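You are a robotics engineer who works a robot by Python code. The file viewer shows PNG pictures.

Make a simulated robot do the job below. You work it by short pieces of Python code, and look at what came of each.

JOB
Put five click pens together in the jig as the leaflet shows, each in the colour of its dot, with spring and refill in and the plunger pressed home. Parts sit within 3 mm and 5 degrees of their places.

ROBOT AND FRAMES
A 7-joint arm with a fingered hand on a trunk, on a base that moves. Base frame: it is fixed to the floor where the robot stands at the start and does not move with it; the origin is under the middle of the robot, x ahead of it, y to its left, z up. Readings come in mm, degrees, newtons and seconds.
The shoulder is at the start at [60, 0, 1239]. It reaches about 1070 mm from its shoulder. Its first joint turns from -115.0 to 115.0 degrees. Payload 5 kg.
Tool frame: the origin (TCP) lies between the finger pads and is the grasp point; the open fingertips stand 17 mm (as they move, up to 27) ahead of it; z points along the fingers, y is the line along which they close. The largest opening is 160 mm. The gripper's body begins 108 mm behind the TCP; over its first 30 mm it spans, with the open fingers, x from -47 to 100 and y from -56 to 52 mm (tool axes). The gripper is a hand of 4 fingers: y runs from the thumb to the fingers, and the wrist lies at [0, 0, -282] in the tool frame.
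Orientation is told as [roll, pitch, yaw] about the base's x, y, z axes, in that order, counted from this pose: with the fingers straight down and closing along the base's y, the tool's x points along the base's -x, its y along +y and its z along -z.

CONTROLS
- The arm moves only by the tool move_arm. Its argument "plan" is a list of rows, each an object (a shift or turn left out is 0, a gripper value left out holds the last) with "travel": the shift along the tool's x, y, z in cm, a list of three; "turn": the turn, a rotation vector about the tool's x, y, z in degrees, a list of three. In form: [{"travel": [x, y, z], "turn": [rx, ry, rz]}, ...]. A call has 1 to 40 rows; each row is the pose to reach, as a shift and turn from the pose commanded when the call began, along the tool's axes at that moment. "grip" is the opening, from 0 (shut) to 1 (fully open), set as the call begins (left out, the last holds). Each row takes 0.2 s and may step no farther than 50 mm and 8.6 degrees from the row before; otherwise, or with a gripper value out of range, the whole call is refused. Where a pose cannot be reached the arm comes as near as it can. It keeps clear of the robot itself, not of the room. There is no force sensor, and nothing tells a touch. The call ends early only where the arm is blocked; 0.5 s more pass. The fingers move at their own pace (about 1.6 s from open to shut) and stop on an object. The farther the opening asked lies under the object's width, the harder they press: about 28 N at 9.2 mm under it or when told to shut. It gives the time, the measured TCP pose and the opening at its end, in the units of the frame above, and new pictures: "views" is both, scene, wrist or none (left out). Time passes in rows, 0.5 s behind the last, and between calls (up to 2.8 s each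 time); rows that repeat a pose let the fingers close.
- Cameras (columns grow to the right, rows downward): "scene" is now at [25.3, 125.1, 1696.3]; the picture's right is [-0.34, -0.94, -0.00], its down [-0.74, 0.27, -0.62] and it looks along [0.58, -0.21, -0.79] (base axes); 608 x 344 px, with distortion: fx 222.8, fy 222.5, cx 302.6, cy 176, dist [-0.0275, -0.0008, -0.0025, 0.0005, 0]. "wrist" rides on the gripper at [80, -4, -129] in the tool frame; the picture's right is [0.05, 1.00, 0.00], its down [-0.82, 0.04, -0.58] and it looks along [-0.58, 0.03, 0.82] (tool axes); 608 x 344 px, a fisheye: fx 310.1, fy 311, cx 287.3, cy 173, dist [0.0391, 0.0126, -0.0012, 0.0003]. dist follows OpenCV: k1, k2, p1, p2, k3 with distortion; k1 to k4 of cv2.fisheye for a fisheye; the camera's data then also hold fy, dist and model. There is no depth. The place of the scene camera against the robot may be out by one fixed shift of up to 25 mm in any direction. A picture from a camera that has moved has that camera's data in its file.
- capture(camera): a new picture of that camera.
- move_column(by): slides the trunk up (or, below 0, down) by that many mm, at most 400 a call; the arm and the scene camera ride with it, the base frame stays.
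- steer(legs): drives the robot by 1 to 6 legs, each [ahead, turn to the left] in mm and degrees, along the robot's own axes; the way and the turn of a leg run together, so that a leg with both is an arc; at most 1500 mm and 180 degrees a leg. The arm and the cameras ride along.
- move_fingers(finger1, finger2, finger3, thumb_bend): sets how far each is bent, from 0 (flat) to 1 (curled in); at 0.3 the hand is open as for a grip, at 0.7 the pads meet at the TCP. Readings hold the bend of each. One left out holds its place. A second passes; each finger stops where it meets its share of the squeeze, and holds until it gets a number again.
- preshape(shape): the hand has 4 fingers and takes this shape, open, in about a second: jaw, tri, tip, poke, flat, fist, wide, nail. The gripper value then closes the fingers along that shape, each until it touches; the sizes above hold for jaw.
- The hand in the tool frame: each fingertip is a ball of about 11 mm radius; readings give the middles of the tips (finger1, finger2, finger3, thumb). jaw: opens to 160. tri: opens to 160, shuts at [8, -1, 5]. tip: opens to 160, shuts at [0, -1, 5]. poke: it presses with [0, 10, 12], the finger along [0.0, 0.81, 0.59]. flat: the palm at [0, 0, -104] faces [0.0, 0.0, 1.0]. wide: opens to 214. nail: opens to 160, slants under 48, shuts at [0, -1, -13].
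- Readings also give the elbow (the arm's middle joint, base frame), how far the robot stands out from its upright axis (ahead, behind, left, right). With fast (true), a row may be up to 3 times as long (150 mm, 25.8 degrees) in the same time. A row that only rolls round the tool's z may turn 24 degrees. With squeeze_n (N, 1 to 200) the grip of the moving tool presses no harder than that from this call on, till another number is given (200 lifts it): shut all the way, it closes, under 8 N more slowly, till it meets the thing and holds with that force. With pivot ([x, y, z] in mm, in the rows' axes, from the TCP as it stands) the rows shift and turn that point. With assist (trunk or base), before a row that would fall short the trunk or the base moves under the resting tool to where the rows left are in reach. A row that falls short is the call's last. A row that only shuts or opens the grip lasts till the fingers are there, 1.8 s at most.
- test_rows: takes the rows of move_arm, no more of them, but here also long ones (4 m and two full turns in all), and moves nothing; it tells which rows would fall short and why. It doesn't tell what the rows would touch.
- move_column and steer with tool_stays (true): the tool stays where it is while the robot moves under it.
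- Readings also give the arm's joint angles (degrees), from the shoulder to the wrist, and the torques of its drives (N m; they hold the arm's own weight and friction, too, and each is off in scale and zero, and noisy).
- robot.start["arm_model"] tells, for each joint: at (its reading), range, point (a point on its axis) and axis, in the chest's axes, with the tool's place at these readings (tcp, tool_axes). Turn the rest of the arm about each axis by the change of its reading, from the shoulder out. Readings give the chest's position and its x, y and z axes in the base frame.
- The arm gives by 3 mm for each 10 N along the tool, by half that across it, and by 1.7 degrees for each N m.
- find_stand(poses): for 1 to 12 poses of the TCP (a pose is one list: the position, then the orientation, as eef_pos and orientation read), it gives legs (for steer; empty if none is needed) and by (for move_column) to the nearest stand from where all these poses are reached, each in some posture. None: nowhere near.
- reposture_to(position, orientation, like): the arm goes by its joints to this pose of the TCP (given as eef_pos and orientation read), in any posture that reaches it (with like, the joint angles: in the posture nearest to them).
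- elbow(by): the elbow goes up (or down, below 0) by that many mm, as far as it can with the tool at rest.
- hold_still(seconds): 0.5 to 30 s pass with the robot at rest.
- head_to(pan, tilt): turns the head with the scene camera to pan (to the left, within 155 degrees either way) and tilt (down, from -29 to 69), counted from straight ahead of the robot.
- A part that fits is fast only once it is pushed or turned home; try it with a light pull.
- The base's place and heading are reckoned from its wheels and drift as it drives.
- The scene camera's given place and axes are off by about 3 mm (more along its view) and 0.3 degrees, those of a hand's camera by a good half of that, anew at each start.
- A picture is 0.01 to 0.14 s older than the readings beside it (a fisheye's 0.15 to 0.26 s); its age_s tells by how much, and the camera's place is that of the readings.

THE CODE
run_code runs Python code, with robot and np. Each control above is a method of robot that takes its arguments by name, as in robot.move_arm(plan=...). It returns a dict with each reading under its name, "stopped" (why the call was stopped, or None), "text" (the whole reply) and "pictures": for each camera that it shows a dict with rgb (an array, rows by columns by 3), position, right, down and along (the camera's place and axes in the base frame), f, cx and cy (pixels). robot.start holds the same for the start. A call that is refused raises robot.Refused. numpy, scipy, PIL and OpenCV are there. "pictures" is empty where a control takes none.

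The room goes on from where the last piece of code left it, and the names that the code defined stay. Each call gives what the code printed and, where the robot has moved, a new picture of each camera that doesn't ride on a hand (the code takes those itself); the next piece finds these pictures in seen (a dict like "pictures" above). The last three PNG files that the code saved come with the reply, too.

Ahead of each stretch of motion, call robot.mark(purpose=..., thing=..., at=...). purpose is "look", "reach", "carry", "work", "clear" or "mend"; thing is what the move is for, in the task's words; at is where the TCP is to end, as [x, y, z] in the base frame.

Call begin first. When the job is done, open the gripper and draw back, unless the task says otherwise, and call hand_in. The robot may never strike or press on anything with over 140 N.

Request:
begin()

```text
The code runs in /workdir/runs/start0.
time: 0.0
eef_pos: [69.9, -607.5, 1080.1]
orientation: [0.0, -0.1, 0.0]
gripper_width: 159.9
shape: jaw
bend: [0.3, 0.3, 0.3, 0.3]
fingertips: [[29.2, 89.5, 6.9], [0.1, 89.7, 7.0], [-29.8, 90.5, 7.0], [0.7, -91.9, 4.7]]
joint angles: [75.5, 35.9, -19.5, 87.1, -6.1, 69.6, 152.5]
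joint torques: [0.82, -24.61, -2.12, -10.5, 0.0, -0.09, 0.16]
elbow: [114.7, -251.9, 1530.2]
trunk travel left (down, up): [-848.0, 142.0]
robot x, y, heading: [-0.4, -0.4, 0.1]
stands out: [302.0, 302.0, 345.0, 716.0]
chest position: [-0.6, -0.9, 1238.5]
chest axes: [[1.0, 0.0, 0.0], [0.0, 1.0, 0.0002], [0.0, -0.0002, 1.0]]
head pan, tilt: [-20.0, 51.7]
at 0 s; pictures: scene
```

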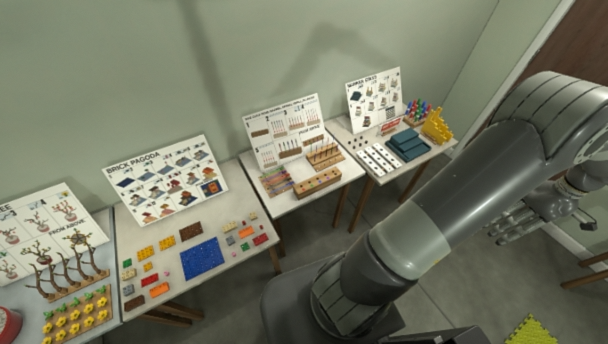

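```python
import numpy as np, cv2, json
from PIL import Image
s=robot.start
print(s.keys())
for k,v in s.items():
    if k not in('pictures',): print(k, v)
p=s['pictures']['scene']
print({k:v for k,v in p.items() if k!='rgb'})
im=Image.fromarray(p['rgb'])
im.crop((220,70,400,240)).resize((1260,1190),Image.LANCZOS).save('a.png')
```

```text
dict_keys(['stopped', 'text', 'time', 'eef_pos', 'orientation', 'gripper_width', 'shape', 'bend', 'fingertips', 'joint angles', 'joint torques', 'elbow', 'trunk travel left (down, up)', 'robot x, y, heading', 'stands out', 'chest position', 'chest axes', 'head pan, tilt', 'pictures', 'arm_model'])
stopped None
text time: 0.0
eef_pos: [69.9, -607.5, 1080.1]
orientation: [0.0, -0.1, 0.0]
gripper_width: 159.9
shape: jaw
bend: [0.3, 0.3, 0.3, 0.3]
fingertips: [[29.2, 89.5, 6.9], [0.1, 89.7, 7.0], [-29.8, 90.5, 7.0], [0.7, -91.9, 4.7]]
joint angles: [75.5, 35.9, -19.5, 87.1, -6.1, 69.6, 152.5]
joint torques: [0.82, -24.61, -2.12, -10.5, 0.0, -0.09, 0.16]
elbow: [114.7, -251.9, 1530.2]
trunk travel left (down, up): [-848.0, 142.0]
robot x, y, heading: [-0.4, -0.4, 0.1]
stands out: [302.0, 302.0, 345.0, 716.0]
chest position: [-0.6, -0.9, 1238.5]
chest axes: [[1.0, 0.0, 0.0], [0.0, 1.0, 0.0002], [0.0, -0.0002, 1.0]]
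head pan, tilt: [-20.0, 51.7]
time 0.0
eef_pos [69.9, -607.5, 1080.1]
orientation [0.0, -0.1, 0.0]
gripper_width 159.9
shape jaw
bend [0.3, 0.3, 0.3, 0.3]
fingertips [[29.2, 89.5, 6.9], [0.1, 89.7, 7.0], [-29.8, 90.5, 7.0], [0.7, -91.9, 4.7]]
joint angles [75.5, 35.9, -19.5, 87.1, -6.1, 69.6, 152.5]
joint torques [0.82, -24.61, -2.12, -10.5, 0.0, -0.09, 0.16]
elbow [114.7, -251.9, 1530.2]
trunk travel left (down, up) [-848.0, 142.0]
robot x, y, heading [-0.4, -0.4, 0.1]
stands out [302.0, 302.0, 345.0, 716.0]
chest position [-0.6, -0.9, 1238.5]
chest axes [[1.0, 0.0, 0.0], [0.0, 1.0, 0.0002], [0.0, -0.0002, 1.0]]
head pan, tilt [-20.0, 51.7]
arm_model {'at': [75.52, 35.92, -19.47, 87.07, -6.07, 69.61, 152.51], 'range': [[-112.0, 112.0], [-18.0, 155.0], [-147.0, 147.0], [2.0, 147.0], [-164.0, 164.0], [-164.0, 164.0], [-172.0, 172.0]], 'point': [[60.0, 0.2, -99.9], [60.0, 0.2, 0.1], [77.0, -65.7, 94.1], [111.6, -252.1, 291.5], [102.0, -379.8, 260.4], [68.8, -607.2, 123.8], [68.8, -607.2, 53.8]], 'axis': [[0.0, -0.0002, -1.0], [0.9682, 0.2501, 0.0], [0.1467, -0.5679, 0.8099], [0.9804, -0.0256, -0.1956], [-0.1241, -0.8506, -0.5109], [0.7681, -0.3994, -0.5005], [-0.0008, -0.0005, -1.0]], 'slides': [False, False, False, False, False, False, False], 'tcp': [68.6, -607.4, -157.9], 'tool_axes': [[-1.0, -0.0007, 0.0008], [-0.0007, 1.0, -0.0005], [-0.0008, -0.0005, -1.0]]}
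{'position': array([  25.3,  125.1, 1696.3]), 'right': array([-3.428e-01, -9.394e-01, -1.000e-04]), 'down': array([-0.7374,  0.2692, -0.6194]), 'along': array([ 0.5819, -0.2123, -0.785 ]), 'f': 222.8, 'cx': 302.6, 'cy': 176.0, 'fy': 222.5, 'dist': array([-0.0275, -0.0008, -0.0025,  0.0005,  0.    ]), 'model': 'radial', 'age_s': 0.03}
at 0 s; pictures: a.png
```

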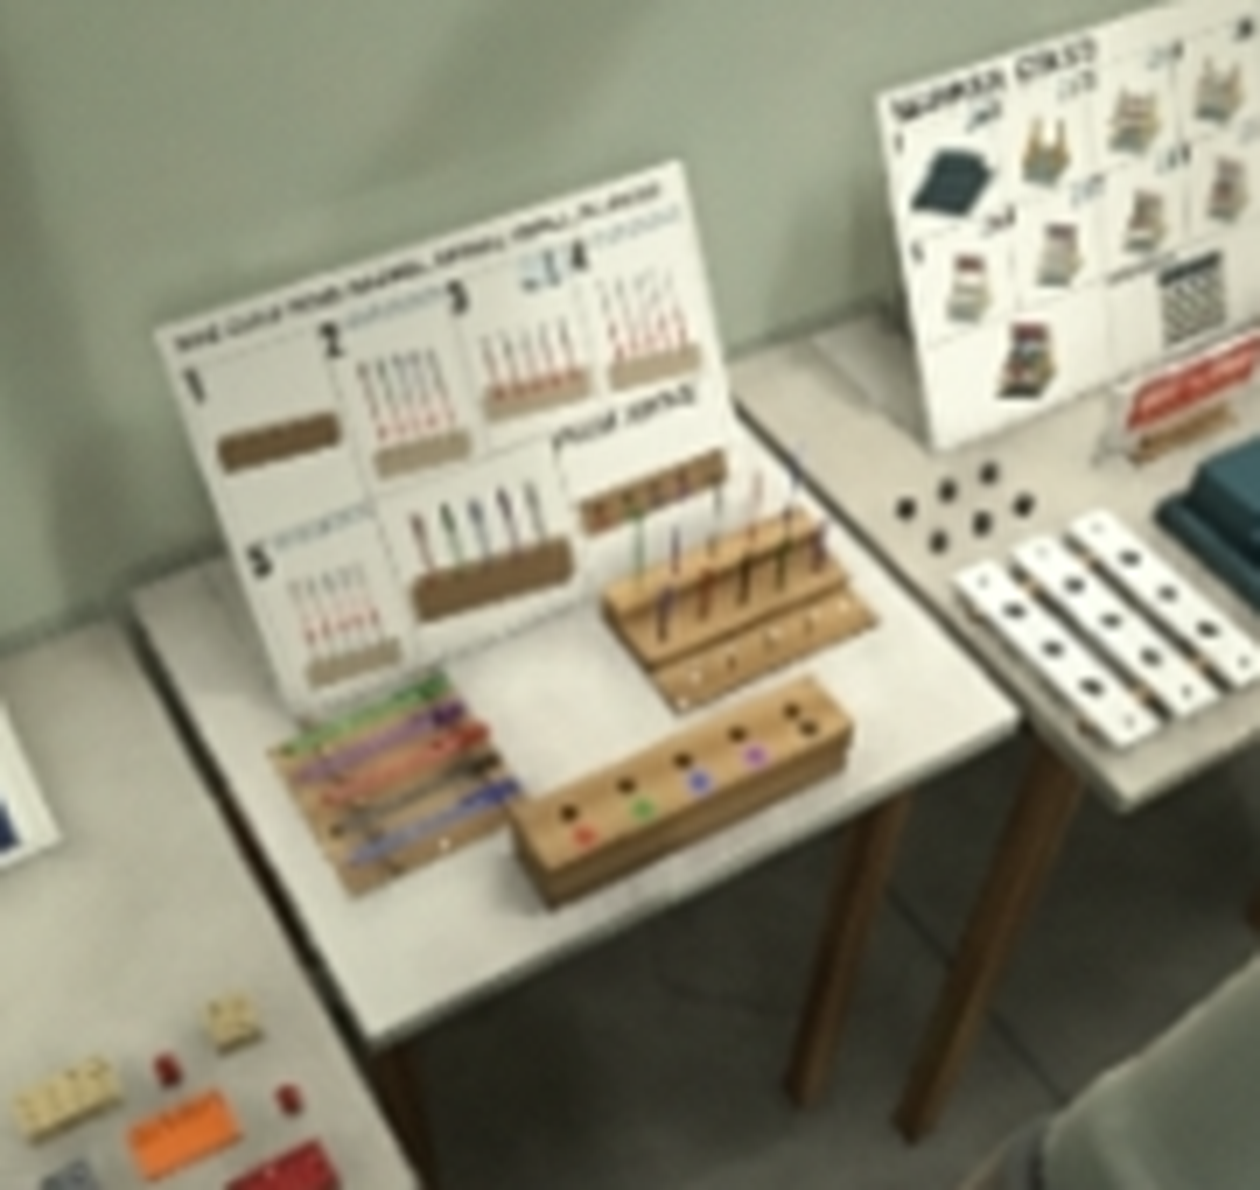

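```python
from scipy.spatial.transform import Rotation as Rot
def camR(p): return np.array([p['right'],p['down'],p['along']],float).T
def Kof(p): return np.array([[p['f'],0,p['cx']],[0,p.get('fy',p['f']),p['cy']],[0,0,1.]])
def rays(p,uv):
    uv=np.array(uv,float).reshape(-1,1,2)
    if p.get('model')=='radial':
        n=cv2.undistortPoints(uv,Kof(p),np.array(p['dist'],float))
    else:
        n=cv2.fisheye.undistortPoints(uv,Kof(p),np.array(p['dist'],float))
    n=n.reshape(-1,2); d=np.c_[n,np.ones(len(n))]@camR(p).T
    return d/np.linalg.norm(d,axis=1)[:,None]
def onz(p,uv,z):
    d=rays(p,uv); o=np.array(p['position'],float)
    return o+d*((z-o[2])/d[:,2])[:,None]
def proj(p,X):
    X=np.array(X,float).reshape(-1,3)
    c=(X-np.array(p['position'],float))@camR(p)
    if p.get('model')=='radial':
        u,_=cv2.projectPoints(c.reshape(-1,1,3),np.zeros(3),np.zeros(3),Kof(p),np.array(p['dist'],float))
        return u.reshape(-1,2)
    r=np.hypot(c[:,0],c[:,1]); th=np.arctan2(r,c[:,2]); k=p['dist']
    td=th*(1+k[0]*th**2+k[1]*th**4+k[2]*th**6+k[3]*th**8)
    s=td/np.maximum(r,1e-9)
    return np.c_[p['f']*c[:,0]*s+p['cx'],p.get('fy',p['f'])*c[:,1]*s+p['cy']]
def crop(p,box,sc,name,grid=False):
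    im=Image.fromarray(p['rgb'] if isinstance(p,dict) else p).crop(box)
    im=im.resize((int(im.width*sc),int(im.height*sc)),Image.BICUBIC); im.save(name); return im
np.set_printoptions(precision=1,suppress=True,linewidth=160)
p0=robot.start['pictures']['scene']
def c2(u,v): return (220+u/7-0.5,70+v/7-0.5)
pts={'tFL':c2(372,1035),'tFR':c2(1018,712),'tBL':c2(133,597),'jigFLb':c2(553,905),'jigFRb':c2(843,768),'trayFL':c2(358,893),'trayBL':c2(268,750),'rackFL':c2(682,715),'rackFR':c2(877,622),'leafL':c2(298,722)}
for z in (700,750,800):
    print(z,{k:onz(p0,[v],z)[0][:2].round().tolist() for k,v in pts.items()})
print('leg foot',onz(p0,[c2(800,1105),c2(912,1140)],0))
w=robot.capture(camera='wrist'); print(w.keys())
pw=w['pictures']['wrist']; print({k:v for k,v in pw.items() if k!='rgb'})
crop(pw,(0,0,608,344),2,'w.png')
crop(p0,(0,0,608,344),2.5,'s.png')
```

```text
700 {'tFL': [568.0, 86.0], 'tFR': [673.0, -496.0], 'tBL': [1056.0, 170.0], 'jigFLb': [627.0, -71.0], 'jigFRb': [670.0, -334.0], 'trayFL': [688.0, 64.0], 'trayBL': [847.0, 97.0], 'rackFL': [766.0, -233.0], 'rackFR': [804.0, -432.0], 'leafL': [867.0, 67.0]}
750 {'tFL': [541.0, 88.0], 'tFR': [640.0, -465.0], 'tBL': [1004.0, 168.0], 'jigFLb': [597.0, -62.0], 'jigFRb': [638.0, -311.0], 'trayFL': [655.0, 67.0], 'trayBL': [806.0, 98.0], 'rackFL': [728.0, -215.0], 'rackFR': [765.0, -404.0], 'leafL': [825.0, 70.0]}
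800 {'tFL': [514.0, 90.0], 'tFR': [608.0, -434.0], 'tBL': [953.0, 166.0], 'jigFLb': [567.0, -52.0], 'jigFRb': [605.0, -288.0], 'trayFL': [621.0, 70.0], 'trayBL': [764.0, 100.0], 'rackFL': [691.0, -197.0], 'rackFR': [726.0, -376.0], 'leafL': [783.0, 73.0]}
leg foot [[ 688.3 -389.7    0. ]
 [ 603.4 -492.9    0. ]]
dict_keys(['stopped', 'text', 'taken', 'pictures'])
{'position': array([ -12.1, -612. , 1210.2]), 'right': array([-0.1,  1. ,  0. ]), 'down': array([0.8, 0. , 0.6]), 'along': array([ 0.6,  0. , -0.8]), 'f': 310.1, 'cx': 287.3, 'cy': 173.0, 'fy': 311.0, 'dist': array([ 0.,  0., -0.,  0.]), 'model': 'fisheye', 'age_s': 0.251}
at 0 s; pictures: w.png, s.png
```

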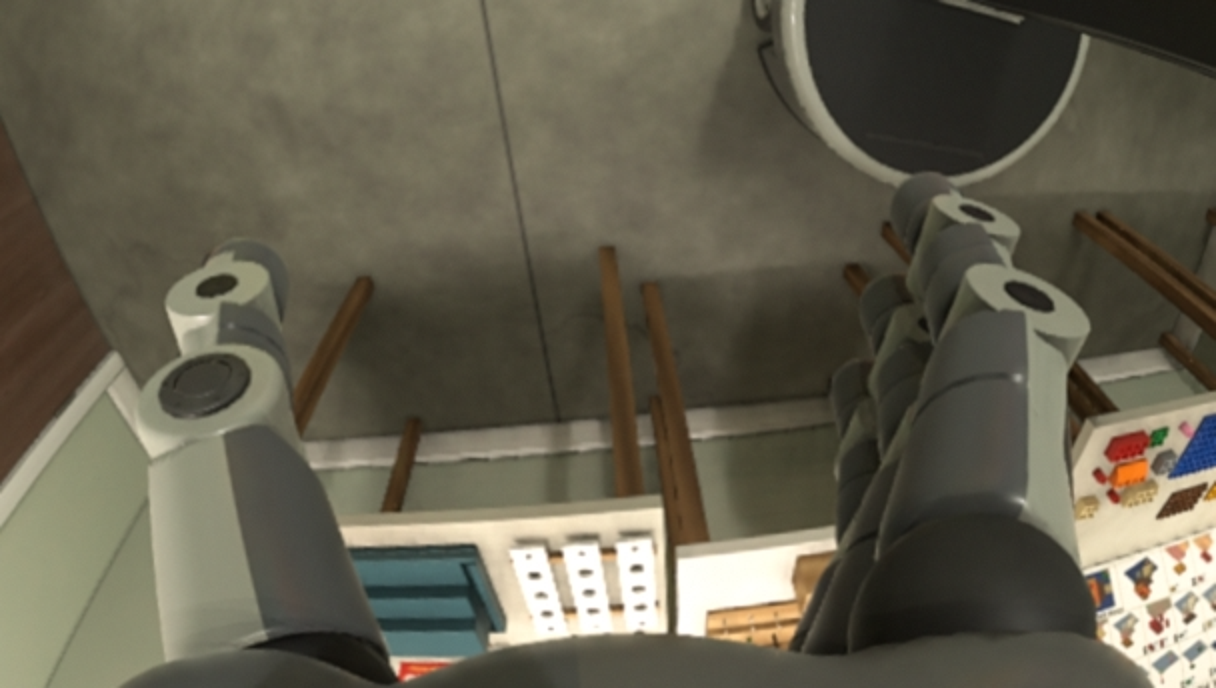

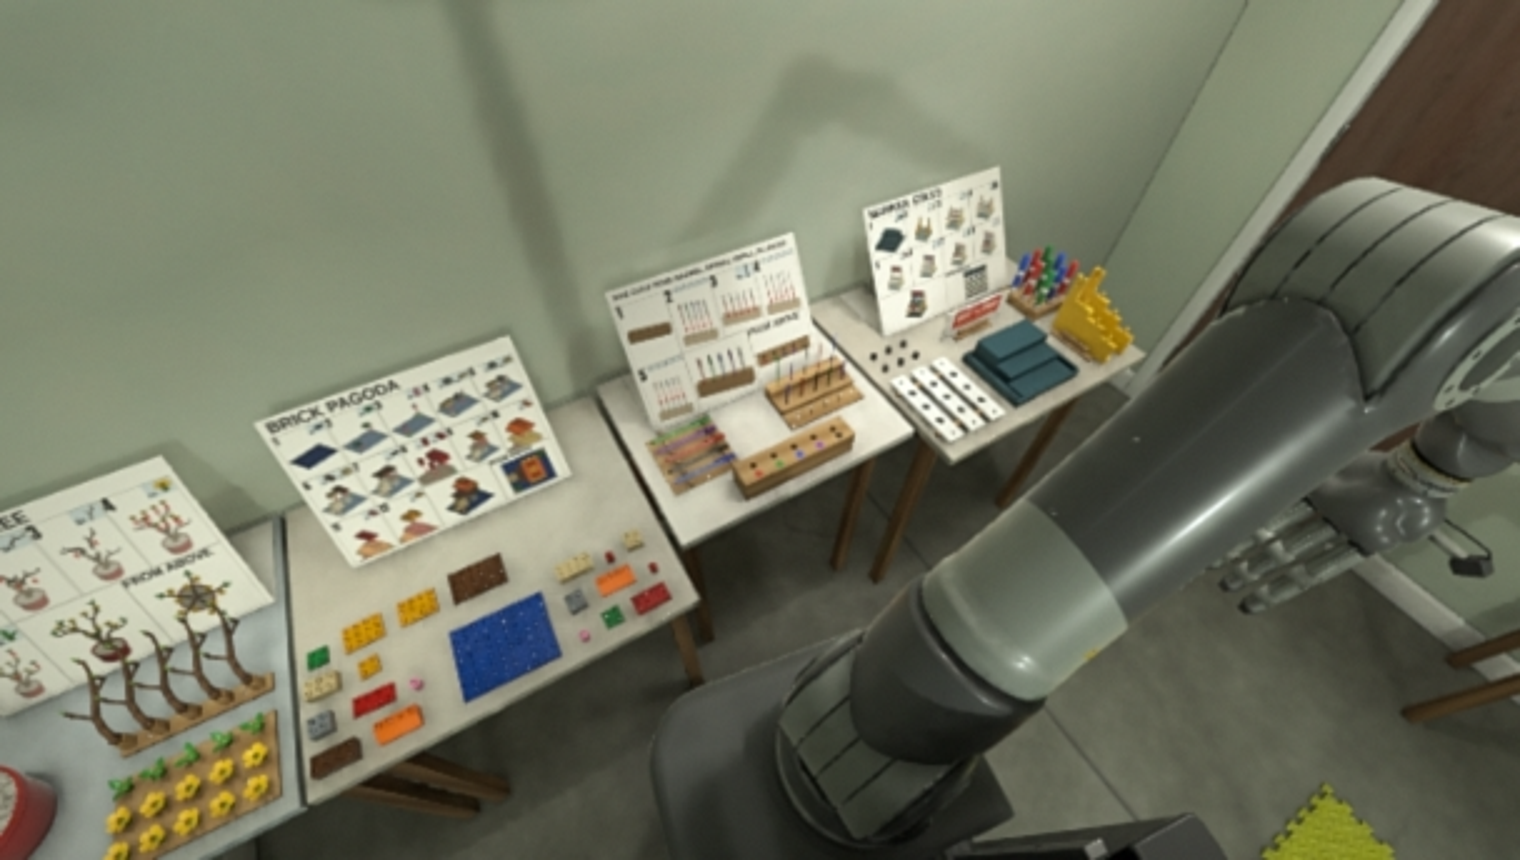

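```python
def tri(obs):
    A=np.zeros((3,3));b=np.zeros(3)
    L=[]
    for p,uv in obs:
        d=rays(p,[uv])[0];o=np.array(p['position'],float);M=np.eye(3)-np.outer(d,d);A+=M;b+=M@o;L.append((M,o))
    X=np.linalg.solve(A,b)
    return X,[round(float(np.linalg.norm(M@(X-o))),2) for M,o in L]
print(tri([(p0,c2(1018,712)),(pw,(677/2-.25,549/2-.25))]))
print(tri([(p0,c2(1122,803)),(pw,(661/2-.25,499/2-.25))]))
print(tri([(p0,c2(877,622)),(pw,(708/2-.25,612/2-.25))]))
print(tri([(p0,c2(800,1105)),(pw,(652/2-.25,285/2-.25))]))
for z in (750,800,850): print(z,onz(p0,[(698/2.5,600/2.5),(305/2.5,805/2.5)],z))
np.set_printoptions(precision=4,suppress=True,linewidth=160)
print(pw['position'],pw['right'],pw['down'],pw['along'],pw['dist'])
import inspect
print([a for a in dir(robot) if not a.startswith('_')])
print(robot.find_stand(poses=[[830,-400,900,0,0,10],[700,80,800,0,0,100],[620,-100,900,0,-90,10],[660,-300,900,0,-90,10]]))
```

```text
(array([ 627.4, -454.3,  751.2]), [11.65, 11.65])
(array([ 527.7, -487.9,  749.5]), [7.61, 7.61])
(array([ 744.3, -388.8,  768.9]), [5.59, 5.59])
(array([ 693.9, -397.4,  -38.4]), [9.26, 9.26])
750 [[422.7  90.4 750. ]
 [311.5 723.1 750. ]]
800 [[401.7  92.2 800. ]
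 [296.4 691.5 800. ]]
850 [[380.7  94.1 850. ]
 [281.3 659.9 850. ]]
[ -12.1 -612.  1210.2] [-0.0538  0.9985  0.0005] [0.8161 0.0437 0.5763] [ 0.5754  0.0314 -0.8172] [ 0.0391  0.0126 -0.0012  0.0003]
['Refused', 'start']
{'stopped': None, 'text': 'legs: [[0.0, -33.7], [270.4, 0.0], [0.0, 33.7]]\nby: 0.0', 'legs': [[0.0, -33.7], [270.4, 0.0], [0.0, 33.7]], 'by': 0.0, 'pictures': {}}
at 0 s; pictures: scene
```

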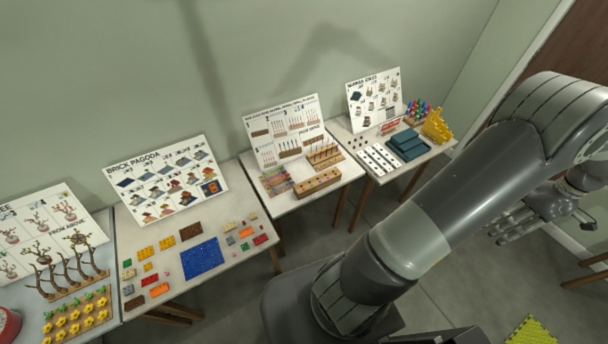

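```python
from scipy.optimize import least_squares
AM=robot.start['arm_model']
q0=np.array(AM['at']);QR=np.array(AM['range']);AP=np.array(AM['point']);AX=np.array(AM['axis']);AX/=np.linalg.norm(AX,axis=1)[:,None]
T0p=np.array(AM['tcp']);T0R=Rot.from_matrix(np.array(AM['tool_axes']).T).as_matrix()
R0=np.diag([-1.,1,-1])
def R_of(o): return Rot.from_euler('xyz',o,degrees=True).as_matrix()@R0
def o_of(R): return Rot.from_matrix(R@R0).as_euler('xyz',degrees=True)
def rotm(a,t):
    K=np.array([[0,-a[2],a[1]],[a[2],0,-a[0]],[-a[1],a[0],0]]);return np.eye(3)+np.sin(t)*K+(1-np.cos(t))*K@K
def fk(q,full=False):
    R=np.eye(3);t=np.zeros(3);ax=[];pt=[]
    for i in range(7):
        ax.append(R@AX[i]);pt.append(R@AP[i]+t)
        Ri=rotm(AX[i],np.radians(q[i]-q0[i])); t=t+R@(AP[i]-Ri@AP[i]); R=R@Ri
    p=R@T0p+t
    if full: return p,R@T0R,np.array(ax),np.array(pt)
    return p,R@T0R
def ik(p,R,qs,it=60):
    q=np.array(qs,float);mid=QR.mean(1);half=(QR[:,1]-QR[:,0])/2
    for k in range(it):
        pp,RR,ax,pt=fk(q,True)
        e=np.r_[(p-pp)/300,Rot.from_matrix(R@RR.T).as_rotvec()]
        J=np.vstack([np.cross(ax,pp-pt).T/300,ax.T])
        Ji=J.T@np.linalg.inv(J@J.T+1e-3*np.eye(6))
        g=-((q-mid)/half)**5*0.15*(k<it-10)
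        dq=Ji@e+(np.eye(7)-Ji@J)@g
        n=np.abs(dq).max()
        if n>0.3:dq*=0.3/n
        q=np.clip(q+np.degrees(dq),QR[:,0],QR[:,1])
    pp,RR,ax,pt=fk(q,True)
    J=np.vstack([np.cross(ax,pp-pt).T/300,ax.T])
    return q,np.linalg.norm(p-pp)+np.degrees(np.linalg.norm(Rot.from_matrix(R@RR.T).as_rotvec())),np.linalg.svd(J)[1][-1]
def Rz(a): return rotm(np.array([0,0,1.]),np.radians(a))
def Ry(a): return rotm(np.array([0,1.,0]),np.radians(a))
def Rx(a): return rotm(np.array([1.,0,0]),np.radians(a))
def HR(az,tilt):
    # hand with camera on top/far side; az = heading of fingers, tilt 0 = straight down, 90 = level
    return Rz(az)@Ry(-tilt)@Rz(180)@R0
print(HR(0,90).round(2))
np.set_printoptions(precision=1,suppress=True,linewidth=160)
poses={'barrelN':((680,-10,770),HR(-80,0)),'barrelF':((790,10,770),HR(-80,0)),'jigL90':((625,-90,860),HR(10,90)),'jigR90':((655,-290,860),HR(10,90)),
'jigL45':((625,-90,900),HR(10,45)),'jigR0':((655,-290,950),HR(10,0)),'rackR0':((830,-380,900),HR(10,0)),'rackR45':((830,-380,880),HR(10,45)),'rackL90':((800,-200,880),HR(10,90)),'sprL0':((740,-220,780),HR(10,0))}
for st in [(0,0,0,1238),(100,-100,-20,1238),(130,-170,10,1238),(130,-170,10,1100),(70,-120,0,1100),(70,-120,0,1000)]:
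    print(st)
    for k,(p,R) in poses.items():
        Rb=Rz(st[2]);pc=Rb.T@(np.array(p)-np.array([st[0],st[1],st[3]]))
        q,e,s=ik(pc,Rb.T@R,[0,36,-19,87,-6,70,48])
        print('  ',k,q.round(),round(e,1),round(s,2))
```

```text
[[ 0. -0.  1.]
 [-0. -1.  0.]
 [ 1. -0. -0.]]
(0, 0, 0, 1238)
   barrelN [-27.  77. -43.  80.  47.  57. 118.] 0.0 0.31
   barrelF [-18.  90. -50.  44.  38.  75. 131.] 0.0 0.2
   jigL90 [ 73.  98.  35. 113. -48. -74.  72.] 0.0 0.39
   jigR90 [109. 132.  72.  92. -12.  23. -45.] 0.0 0.35
   jigL45 [ 62.  60.  46. 128.  14. -33.  37.] 0.0 0.37
   jigR0 [ 17.  53. -15.  76.  -1.  62.  28.] 0.0 0.32
   rackR0 [ 24.  84.  -3.  19. -20.  88.  27.] 80.2 0.05
   rackR45 [46. 76. 21. 56. 30. 30. -4.] 0.0 0.24
   rackL90 [ 82. 143.  95.  83. -41.  12. -18.] 0.0 0.22
   sprL0 [ 12.  78. -13.  52.   1.  60.  39.] 0.0 0.23
(100, -100, -20, 1238)
   barrelN [-62.  69. -38.  99.  56.  45. 123.] 0.0 0.3
   barrelF [-60.  82. -49.  73.  49.  64. 130.] 0.0 0.31
   jigL90 [ 55. 109.  28. 126. -45. -85.  55.] 0.0 0.44
   jigR90 [112. 131.  49. 114.   3.  14. -65.] 0.0 0.4
   jigL45 [ 30.  60.  45. 146.  25. -62.  53.] 0.0 0.31
   jigR0 [ -9.  37. -10. 107.  -1.  43.  42.] 0.0 0.4
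   rackR0 [-3. 66. -9. 57. -8. 68. 36.] 0.0 0.24
   rackR45 [44. 70. 44. 96. 26. -2.  0.] 0.0 0.3
   rackL90 [ 58. 109.  51. 107. -55. -51.  57.] 0.0 0.28
   sprL0 [-15.  63.  -7.  88.   3.  35.  52.] 0.0 0.35
(130, -170, 10, 1238)
   barrelN [-41.  70. -41. 103.  62.  47. 122.] 0.0 0.29
   barrelF [-38.  82. -52.  79.  55.  65. 129.] 0.0 0.33
   jigL90 [  67.  106.   23.  128.  -26. -113.   68.] 0.0 0.53
   jigR90 [ 83.  90.  19. 120. -46. -93.  85.] 0.0 0.47
   jigL45 [ 39.  52.  33. 147.  27. -70.  76.] 33.9 0.29
   jigR0 [ 11.  34. -17. 115.   8.  39.  40.] 0.0 0.39
   rackR0 [ 19.  60. -17.  71.   3.  60.  34.] 0.0 0.3
   rackR45 [ 77.  69.  47. 105.  19. -11.  10.] 0.0 0.35
   rackL90 [ 69.  94.  35. 113. -32. -83.  74.] 0.0 0.43
   sprL0 [  8.  60. -11.  96.  14.  30.  49.] 0.0 0.35
(130, -170, 10, 1100)
   barrelN [-50.  58. -56. 109.  48.  60. 124.] 0.0 0.37
   barrelF [-42.  70. -59.  86.  44.  74. 127.] 0.0 0.36
   jigL90 [  68.   91.   31.  147.  -15. -115.   64.] 12.1 0.41
   jigR90 [ 87.  70.  25. 138. -41. -89.  85.] 0.0 0.43
   jigL45 [ 49.  13.  48. 147.  20. -36.  82.] 117.5 0.21
   jigR0 [  5.  20. -24. 112.  -5.  59.  40.] 0.0 0.39
   rackR0 [ 18.  49. -19.  70.  -5.  74.  31.] 0.0 0.29
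   rackR45 [ 76.  48.  46. 110.  54.   2. -15.] 0.0 0.16
   rackL90 [ 74.  77.  44. 129. -22. -79.  71.] 0.0 0.39
   sprL0 [  4.  44. -16. 101.   7.  43.  49.] 0.0 0.38
(70, -120, 0, 1100)
   barrelN [-50.  60. -53. 100.  43.  63. 123.] 0.0 0.37
   barrelF [-41.  72. -57.  73.  39.  77. 128.] 0.0 0.32
   jigL90 [ 65.  87.  38. 143. -20. -97.  61.] 0.0 0.39
   jigR90 [ 97.  87.  48. 129. -60. -51.  68.] 0.0 0.27
   jigL45 [ 56.  28.  58. 147.  28. -33.  57.] 0.0 0.29
   jigR0 [  3.  28. -19.  99.  -7.  65.  36.] 0.0 0.38
   rackR0 [ 15.  62. -15.  45. -12.  89.  28.] 0.0 0.18
   rackR45 [53. 48. 31. 95. 46. 14. -8.] 0.0 0.19
   rackL90 [ 73.  89.  56. 118. -33. -56.  57.] 0.0 0.31
   sprL0 [ -0.  50. -14.  87.   2.  52.  47.] 0.0 0.35
(70, -120, 0, 1000)
   barrelN [-54.  52. -60. 100.  32.  72. 125.] 0.0 0.38
   barrelF [-42.  64. -59.  73.  29.  85. 128.] 0.0 0.32
   jigL90 [ 70.  75.  51. 147.  -9. -93.  59.] 63.7 0.34
   jigR90 [  61.   46.   20.  137.   95.   95. -127.] 0.0 0.37
   jigL45 [  4.  -2.   3. 144. 129.  12. -54.] 0.0 0.07
   jigR0 [  2.  22. -21.  92. -15.  80.  33.] 0.0 0.36
   rackR0 [ 16.  60. -15.  34. -20. 105.  22.] 0.0 0.13
   rackR45 [42. 36. 15. 94. 45. 29. -3.] 0.0 0.22
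   rackL90 [ 78.  85.  69. 125. -20. -48.  44.] 0.0 0.3
   sprL0 [ -1.  41. -16.  87.  -4.  63.  45.] 0.0 0.35
at 0 s; pictures: none, as the robot has not moved
```

```python
from scipy.spatial.transform import Slerp
def path_ik(st,P,qs):
    Rb=Rz(st[2]);o=np.array([st[0],st[1],st[3]]);q=np.array(qs,float);out=[]
    for (pa,Ra),(pb,Rb_) in zip(P[:-1],P[1:]):
        sl=Slerp([0,1],Rot.from_matrix([Ra,Rb_]))
        for t in np.linspace(0,1,8):
            p=np.array(pa)*(1-t)+np.array(pb)*t;R=sl(t).as_matrix()
            q,e,s=ik(Rb.T@(p-o),Rb.T@R,q,it=25)
        el=Rb@fk(q,True)[3][3]+o
        out.append((q.round(),round(e,1),round(s,2),el.round()))
    return out
for st in [(100,-130,0,1238),(100,-130,-25,1238)]:
  for az in (-80,-50,-20,10):
    print(st,az)
    P=[((680,-10,900),HR(-80,0)),((680,-10,770),HR(-80,0)),((680,-10,900),HR(-80,20)),((625,-90,960),HR(az,90)),((625,-90,860),HR(az,90)),((655,-290,860),HR(az,90))]
    for r in path_ik(st,P,[-40,60,-40,90,47,57,118])[2:]: print('   ',*r)
```

```text
(100, -130, 0, 1238) -80
    [-93. 137. -94.  93.  17. 101. 144.] 0.0 0.37 [184. 136. 955.]
    [-91. 141. -91.  81.  17. 106. 153.] 0.0 0.32 [196. 113. 937.]
    [-83. 147. -81.  93.  34.  76. 162.] 0.0 0.31 [224.  72. 912.]
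(100, -130, 0, 1238) -50
    [-112.  123.  -65.  118.   25.   46.  172.] 40.2 0.38 [  76.  174. 1010.]
    [-112.  134.  -60.  106.   28.   57.  172.] 78.5 0.36 [ 93. 128. 955.]
    [-112.  146.  -48.  113.   55.   32.  172.] 25.5 0.25 [113.  64. 904.]
(100, -130, 0, 1238) -20
    [-89.  89. -35. 135.  95. -61. 149.] 0.0 0.32 [ 188.  257. 1212.]
    [-77.  96. -25. 122. 104. -76. 149.] 0.0 0.41 [ 259.  239. 1163.]
    [-54. 111. -35. 122.  87. -89. 172.] 5.6 0.44 [ 381.  142. 1069.]
(100, -130, 0, 1238) 10
    [-112.  104.  -16.  147.  163.  -12.   99.] 418.5 0.38 [  33.  213. 1106.]
    [-96. 123. -29. 126.  95. -84. 172.] 16.5 0.43 [148. 174. 996.]
    [-104.  155.  -23.  115.  101.  -77.  172.] 54.8 0.41 [144.   1. 872.]
(100, -130, -25, 1238) -80
    [-112.  145. -107.   89.   18.  114.  133.] 15.4 0.37 [204.  76. 929.]
    [-112.  144. -100.   76.   17.  114.  148.] 4.8 0.31 [206.  75. 929.]
    [-107.  144.  -82.   90.   31.   78.  163.] 0.0 0.31 [222.  59. 921.]
(100, -130, -25, 1238) -50
    [-112.  109.  -59.  122.   11.   48.  172.] 284.7 0.42 [ 207.  201. 1092.]
    [-112.  118.  -54.  111.   15.   53.  172.] 285.6 0.39 [ 204.  174. 1038.]
    [-112.  133.  -47.  118.   41.   27.  172.] 242.5 0.3 [197. 110. 956.]
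(100, -130, -25, 1238) -20
    [-112.   96.  -46.  146.   25.   23.  172.] 449.5 0.37 [ 203.  225. 1172.]
    [-112.  102.  -37.  135.   30.   29.  172.] 449.1 0.36 [ 198.  215. 1126.]
    [-112.  116.  -21.  139.   59.   11.  172.] 487.1 0.18 [ 186.  175. 1034.]
(100, -130, -25, 1238) 10
    [ -89.   92.  -31.  140.   91. -127.  172.] 21.1 0.29 [ 343.  182. 1191.]
    [-102.  110.  -29.  126.   94. -106.  172.] 14.2 0.43 [ 253.  182. 1071.]
    [-107.  149.  -37.  117.   98.  -89.  172.] 35.5 0.46 [201.  13. 891.]
at 0 s; pictures: none, as the robot has not moved
```

```python
chest=np.array(robot.start['chest position'])
pL=np.array([690,-170,1020.]);RL=HR(10,80)
qs=np.array(robot.start['joint angles'])
for seed in ([70,70,30,120,-30,-70,70],[60,60,45,120,14,-33,37],[75,50,10,120,-6,-60,100],[40,60,20,120,30,-90,80],qs):
    q,e,s=ik(pL-chest,RL,seed);print(q.round(),round(e,1),round(s,2),(fk(q,True)[3][3]+chest).round())
q,e,s=ik(pL-chest,RL,[70,70,30,120,-30,-70,70])
for t in np.linspace(0,1,7):
    p,R,ax,pt=fk(qs*(1-t)+q*t,True);print((p+chest).round(),R[:,2].round(2),(pt[3]+chest).round())
print(o_of(RL))
```

```text
[ 66.  61.  37. 121. -33. -61.  89.] 0.0 0.33 [ 224. -314. 1400.]
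[ 82.  76.  54. 121. -37. -43.  64.] 0.0 0.26 [ 147. -372. 1313.]
[ 59.  57.  29. 121. -30. -68.  97.] 0.0 0.36 [ 253. -284. 1422.]
[ 56.  55.  26. 121. -29. -70. 100.] 0.0 0.37 [ 264. -271. 1429.]
[ 95. 103.  72. 121. 159.  23. 172.] 0.2 0.38 [  63. -377. 1142.]
[  68. -608. 1081.] [-0. -0. -1.] [ 111. -253. 1530.]
[ 129. -623.  997.] [-0.1 -0.1 -1. ] [ 130. -270. 1510.]
[ 231. -619.  929.] [ 0.  -0.3 -1. ] [ 149. -285. 1488.]
[ 366. -573.  884.] [ 0.2 -0.3 -0.9] [ 169. -296. 1467.]
[ 509. -476.  878.] [ 0.6 -0.3 -0.8] [ 188. -305. 1445.]
[ 628. -333.  922.] [ 0.8 -0.1 -0.5] [ 206. -310. 1422.]
[ 690. -170. 1020.] [ 1.   0.2 -0.2] [ 224. -314. 1400.]
[  -0.   80. -170.]
at 0 s; pictures: none, as the robot has not moved
```

```python
from scipy.interpolate import CubicSpline, PchipInterpolator
from scipy.spatial.transform import RotationSpline
import pickle
class S: pass
S.p=np.array(robot.start['eef_pos'],float);S.R=R_of(robot.start['orientation']);S.last=robot.start;S.pics=[]
def rang(Ra,Rb): return np.degrees(np.linalg.norm(Rot.from_matrix(Ra.T@Rb).as_rotvec()))
def sample(W,vl=45.,vr=7.5,end=0.4,start=0.6):
    W=[(S.p,S.R)]+[(np.array(p,float),R) for p,R in W]
    d=[max(np.linalg.norm(b[0]-a[0])/vl,rang(a[1],b[1])/vr,1e-3) for a,b in zip(W[:-1],W[1:])]
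    t=np.r_[0,np.cumsum(d)]
    ps=PchipInterpolator(t,np.array([w[0] for w in W]))
    rs=RotationSpline(t,Rot.from_matrix([w[1] for w in W])) if len(W)>2 else Slerp(t,Rot.from_matrix([w[1] for w in W]))
    tt=np.linspace(0,t[-1],600);P=ps(tt);Rr=rs(np.clip(tt,0,t[-1]))
    c=np.maximum(np.linalg.norm(np.diff(P,axis=0),axis=1)/vl,np.degrees((Rr[:-1].inv()*Rr[1:]).magnitude())/vr)
    c=np.r_[0,np.cumsum(c+1e-9)];L=c[-1]
    v=np.minimum(1,np.minimum(start+(1-start)*c/1.0,end+(1-end)*(L-c)/1.5))
    T=np.r_[0,np.cumsum(np.diff(c)/v[1:])];n=max(1,int(np.ceil(T[-1]-1e-6)))
    ts=np.clip(np.interp(np.linspace(0,T[-1],n+1)[1:],T,tt),0,t[-1])
    return [(ps(x),rs(x).as_matrix()) for x in ts]
def torows(P):
    return [{'travel':[float(x) for x in (S.R.T@(p-S.p)/10)],'turn':[float(x) for x in np.degrees(Rot.from_matrix(S.R.T@R).as_rotvec())]} for p,R in P]
def show(r):
    print('t',r['time'],'stop',r['stopped'],'pos',r['eef_pos'],'ori',r['orientation'],'w',r['gripper_width'],'q',r['joint angles'],'chest',r['chest position'][2])
    print('   err',(np.array(r['eef_pos'])-S.p).round(1),np.degrees(Rot.from_matrix(R_of(r['orientation'])@S.R.T).as_rotvec()).round(2))
def runrows(P,**kw):
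    assert len(P)<=40,len(P)
    r=robot.move_arm(plan=torows(P),**kw)
    S.p,S.R=np.array(P[-1][0],float),P[-1][1];S.last=r;show(r)
    if r['stopped']: print(r['text'])
    return r
def go(W,vl=45.,vr=7.5,end=0.4,start=0.6,**kw): return runrows(sample(W,vl,vr,end,start),**kw)
def test(W,**kw):
    P=sample(W,**kw);print(len(P),'rows');r=robot.test_rows(plan=torows(P[:40]));print(r['text']);return P
def snap(tag=''):
    p=robot.capture(camera='wrist')['pictures']['wrist']
    p['tag']=tag;p['eef']=np.array(S.last['eef_pos']);p['R']=R_of(S.last['orientation']);p['cmd']=(S.p.copy(),S.R.copy());p['tips']=S.last['fingertips'];p['q']=S.last['joint angles']
    S.pics.append(p);print('pic',len(S.pics)-1,tag);return p
W=[((290,-550,1085),HR(-115,10)),((520,-390,1070),HR(-50,42)),((690,-170,1020),HR(10,80))]
P=test(W)
q=qs.copy()
for p,R in P[::2]:
    q,e,s=ik(p-chest,R,q,it=20);print(p.round(),q.round(),round(e,1),round(s,2))
```

```text
29 rows
every row is in reach
fingertips at the last pose, as now bent (base frame): [[716.0, -256.0, 1048.0], [711.0, -257.0, 1018.0], [706.0, -258.0, 989.0], [676.0, -78.0, 1019.0]]
[  89. -606. 1081.] [ 66.  37. -30.  88.   1.  70. 144.] 0.0 0.35
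[ 139. -598. 1083.] [ 57.  38. -35.  89.   3.  69. 134.] 0.0 0.35
[ 190. -585. 1084.] [ 49.  37. -38.  91.   3.  68. 125.] 0.0 0.35
[ 239. -569. 1085.] [ 42.  36. -39.  93.   3.  64. 117.] 0.0 0.36
[ 289. -551. 1085.] [ 35.  34. -39.  97.   2.  58. 112.] 0.0 0.36
[ 337. -528. 1084.] [ 27.  32. -40. 102.   2.  49. 108.] 0.0 0.37
[ 386. -498. 1082.] [ 18.  30. -41. 108.   3.  37. 106.] 0.0 0.36
[ 434. -464. 1079.] [  9.  27. -42. 115.   5.  23. 105.] 0.0 0.29
[ 481. -425. 1074.] [  5.  25. -39. 122.  10.   7. 101.] 0.0 0.21
[ 525. -386. 1069.] [ 14.  22. -24. 127.  12. -11.  99.] 0.0 0.17
[ 565. -344. 1063.] [ 29.  23.  -5. 131.   5. -29. 104.] 0.0 0.23
[ 603. -299. 1053.] [ 38.  29.   4. 133.  -3. -47. 109.] 0.0 0.29
[ 639. -251. 1041.] [ 43.  37.  10. 131. -10. -62. 111.] 0.0 0.33
[ 671. -202. 1028.] [ 46.  47.  15. 126. -18. -73. 109.] 0.0 0.37
[ 690. -170. 1020.] [ 48.  53.  17. 121. -25. -77. 107.] 0.0 0.39
at 0 s; pictures: scene
```

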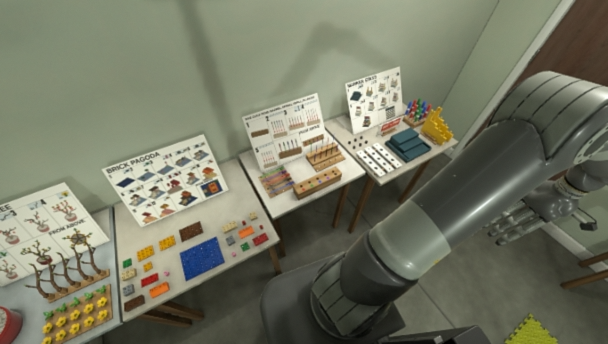

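```python
robot.mark(purpose='look',thing='leaflet and pen parts',at=[690,-170,1020])
r=go(W)
p=snap('leaflet');crop(p,(0,0,608,344),2.6,'w.png')
```

```text
t 6.7 stop None pos [686.4, -169.4, 1022.6] ori [1.2, 79.8, -168.8] w 159.9 q [5.6, 55.3, -27.5, 122.1, -0.2, -105.3, 145.0] chest 1238.4
   err [-3.6  0.6  2.6] [-0.2  0.2  0. ]
pic 0 leaflet
at 7 s; pictures: scene, w.png
```

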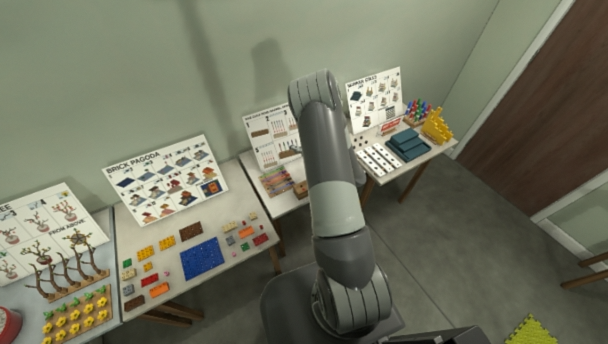

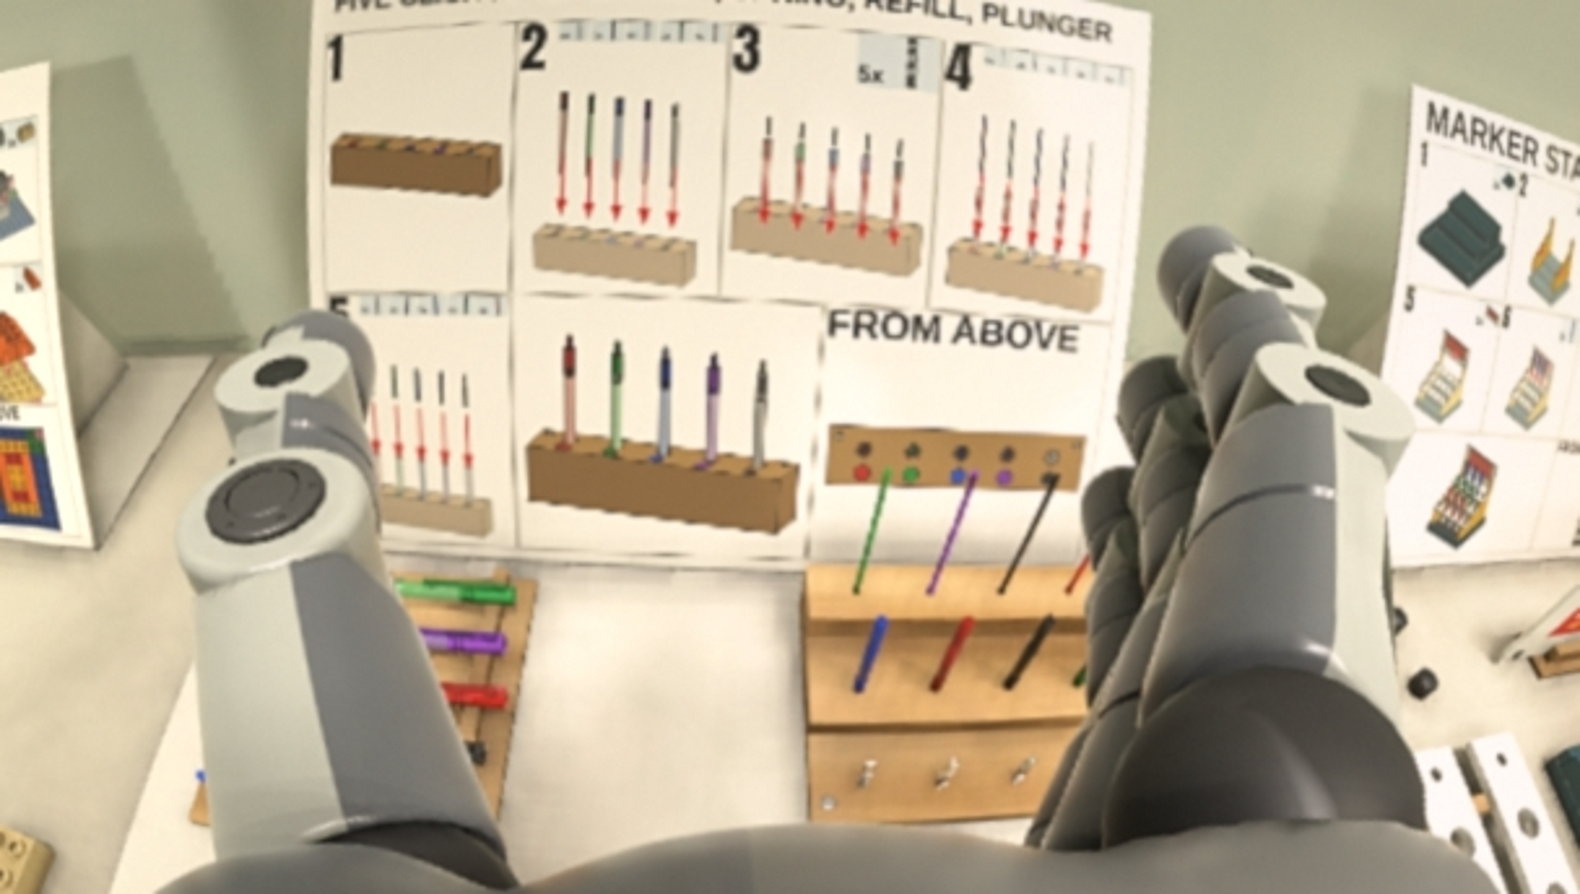

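```python
def snapavg(n=6):
    ims=[robot.capture(camera='wrist')['pictures']['wrist'] for i in range(n)]
    a=np.array([i['rgb'] for i in ims],float);print('noise',a.std(0).mean(), [i['position'] for i in ims[:2]])
    return a.mean(0).round().astype(np.uint8)
a=snapavg();S.pics[0]['rgb']=a
crop(a,(195,0,445,125),6,'a.png');crop(a,(135,110,435,225),5,'b.png');crop(a,(140,170,440,325),5,'c.png')
```

```text
noise 1.828740051723606 [array([ 574.3, -183.7, 1124.9]), array([ 574.3, -183.7, 1124.9])]
at 7 s; pictures: a.png, b.png, c.png
```

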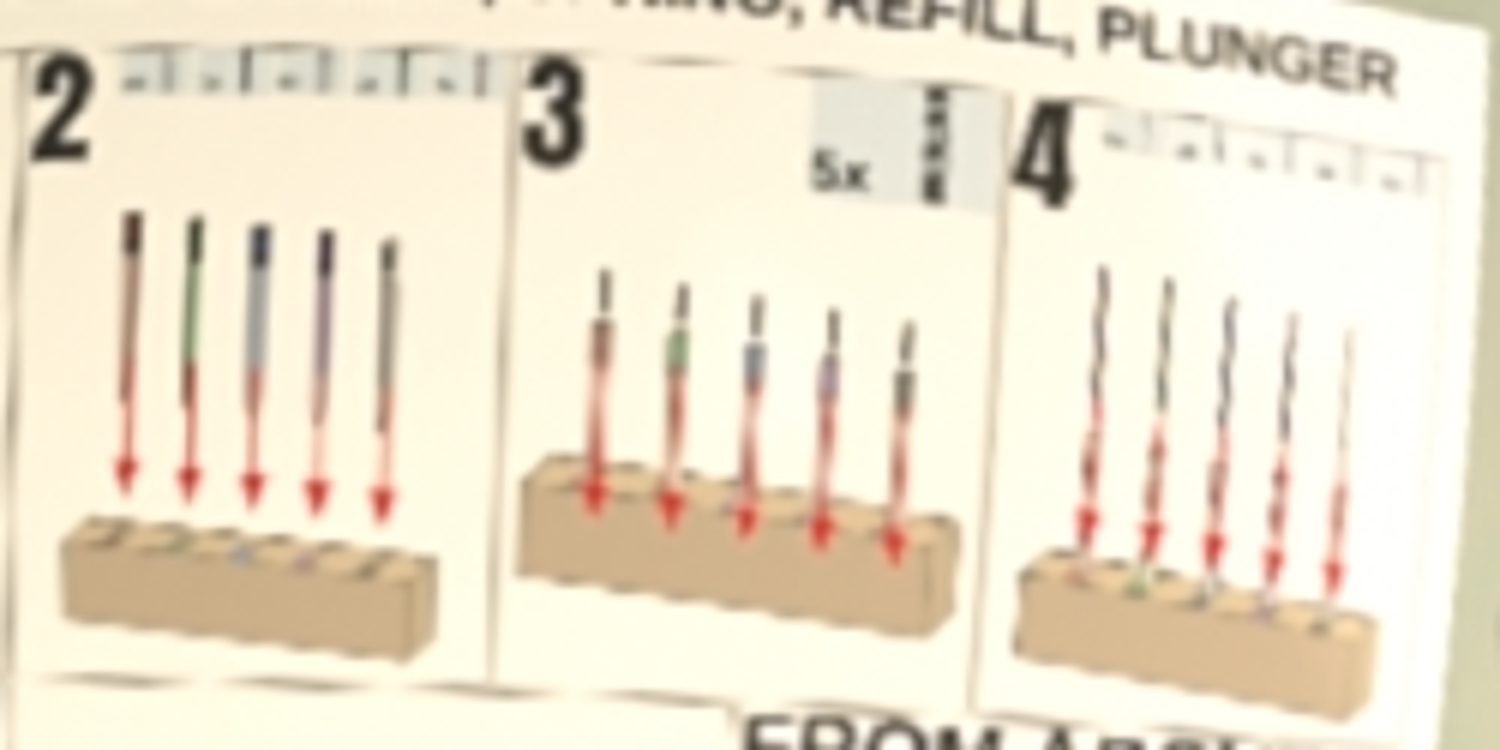

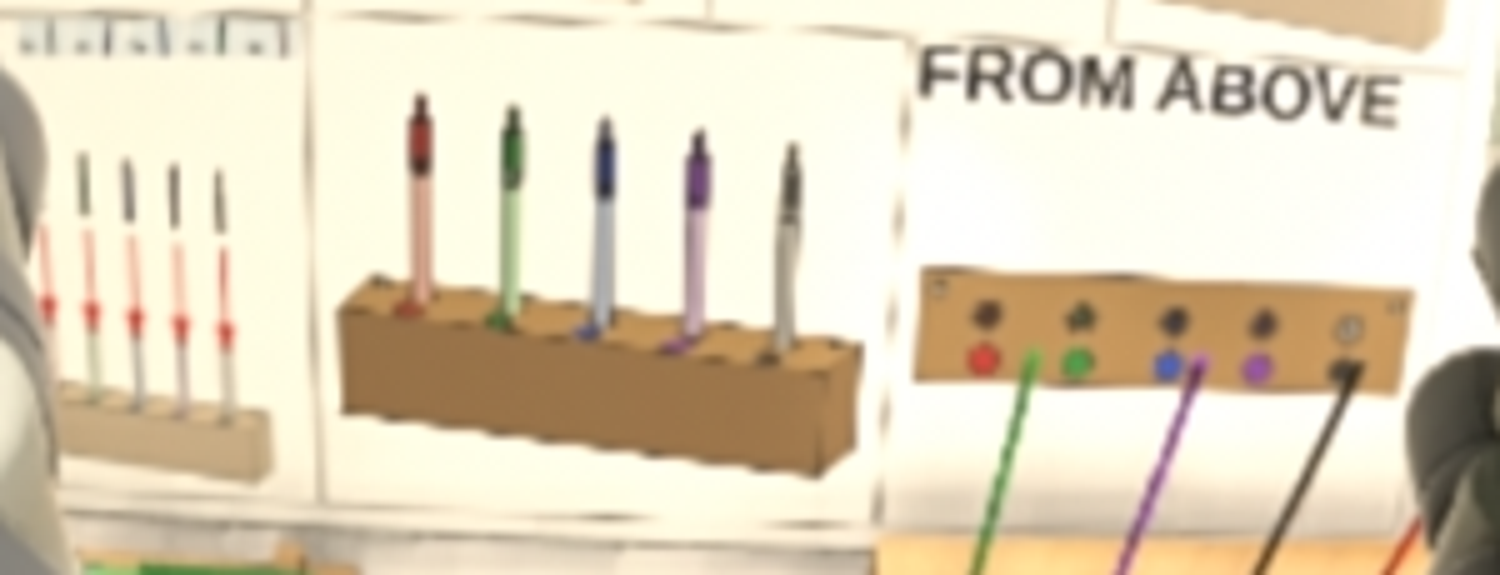

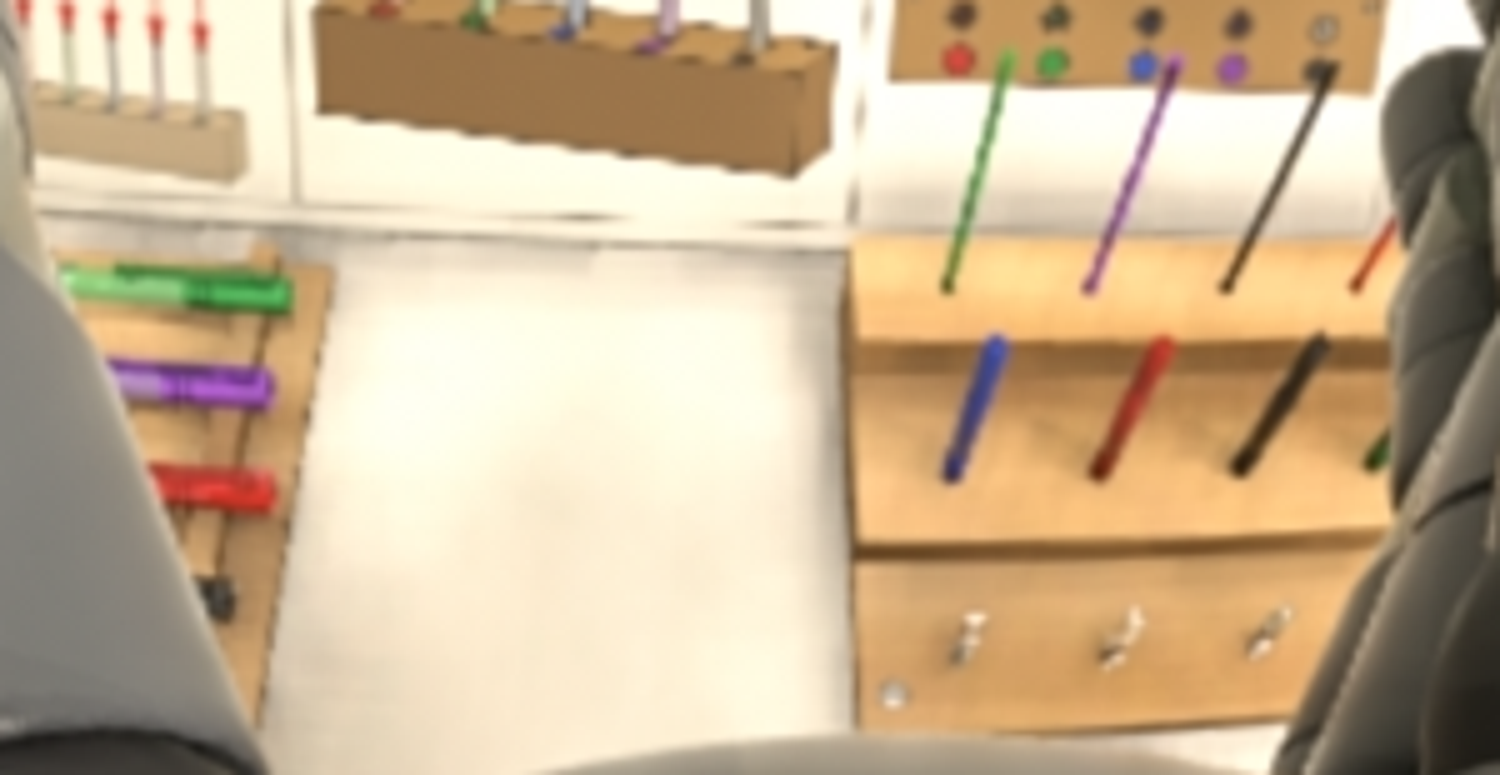

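```python
def testW(W,pr=True):
    r=robot.test_rows(plan=torows([(np.array(p,float),R) for p,R in W]))
    t=r['text'].split('\nfingertips')[0]
    if pr: print(t)
    return r
p=S.pics[0]
def c3(u,v,box,sc): return (box[0]+(u+.5)/sc-.5,box[1]+(v+.5)/sc-.5)
B=(140,170)
print(onz(p,[c3(*x,B,5) for x in [(290,293),(272,387),(275,492),(235,598)]],765))
print(onz(p,[c3(*x,B,5) for x in [(332,268),(862,728),(845,247),(100,228),(893,695)]],753))
for az in (10,-15,-40,-60):
  for hole in ((622,-95),(657,-290)):
    W=[((640,-150,950),HR(-20,40)),((690,-10,900),HR(-80,0)),((690,-10,770),HR(-80,0)),((690,-10,860),HR(-80,0)),((660,-50,950),HR((az-80)/2+10,40)),((*hole,950),HR(az,90)),((*hole,855),HR(az,90)),((hole[0]-50,hole[1],950),HR(az,85)),((660,-50,980),HR((az-80)/2+10,40)),((720,-10,900),HR(-80,0))]
    print(az,hole,end=' ');testW(W)
```

```text
[[790.2 -35.5 765. ]
 [760.1 -41.6 765. ]
 [730.5 -53.5 765. ]
 [699.7 -53.8 765. ]]
[[ 808.9  -39.6  753. ]
 [ 706.6 -210.5  753. ]
 [ 851.5 -185.1  753. ]
 [ 804.2   35.8  753. ]
 [ 716.6 -216.9  753. ]]
10 (622, -95) every row is in reach
10 (657, -290) every row is in reach
-15 (622, -95) every row is in reach
-15 (657, -290) every row is in reach
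-40 (622, -95) every row is in reach
-40 (657, -290) every row is in reach
-60 (622, -95) every row is in reach
-60 (657, -290) every row is in reach
at 7 s; pictures: scene
```

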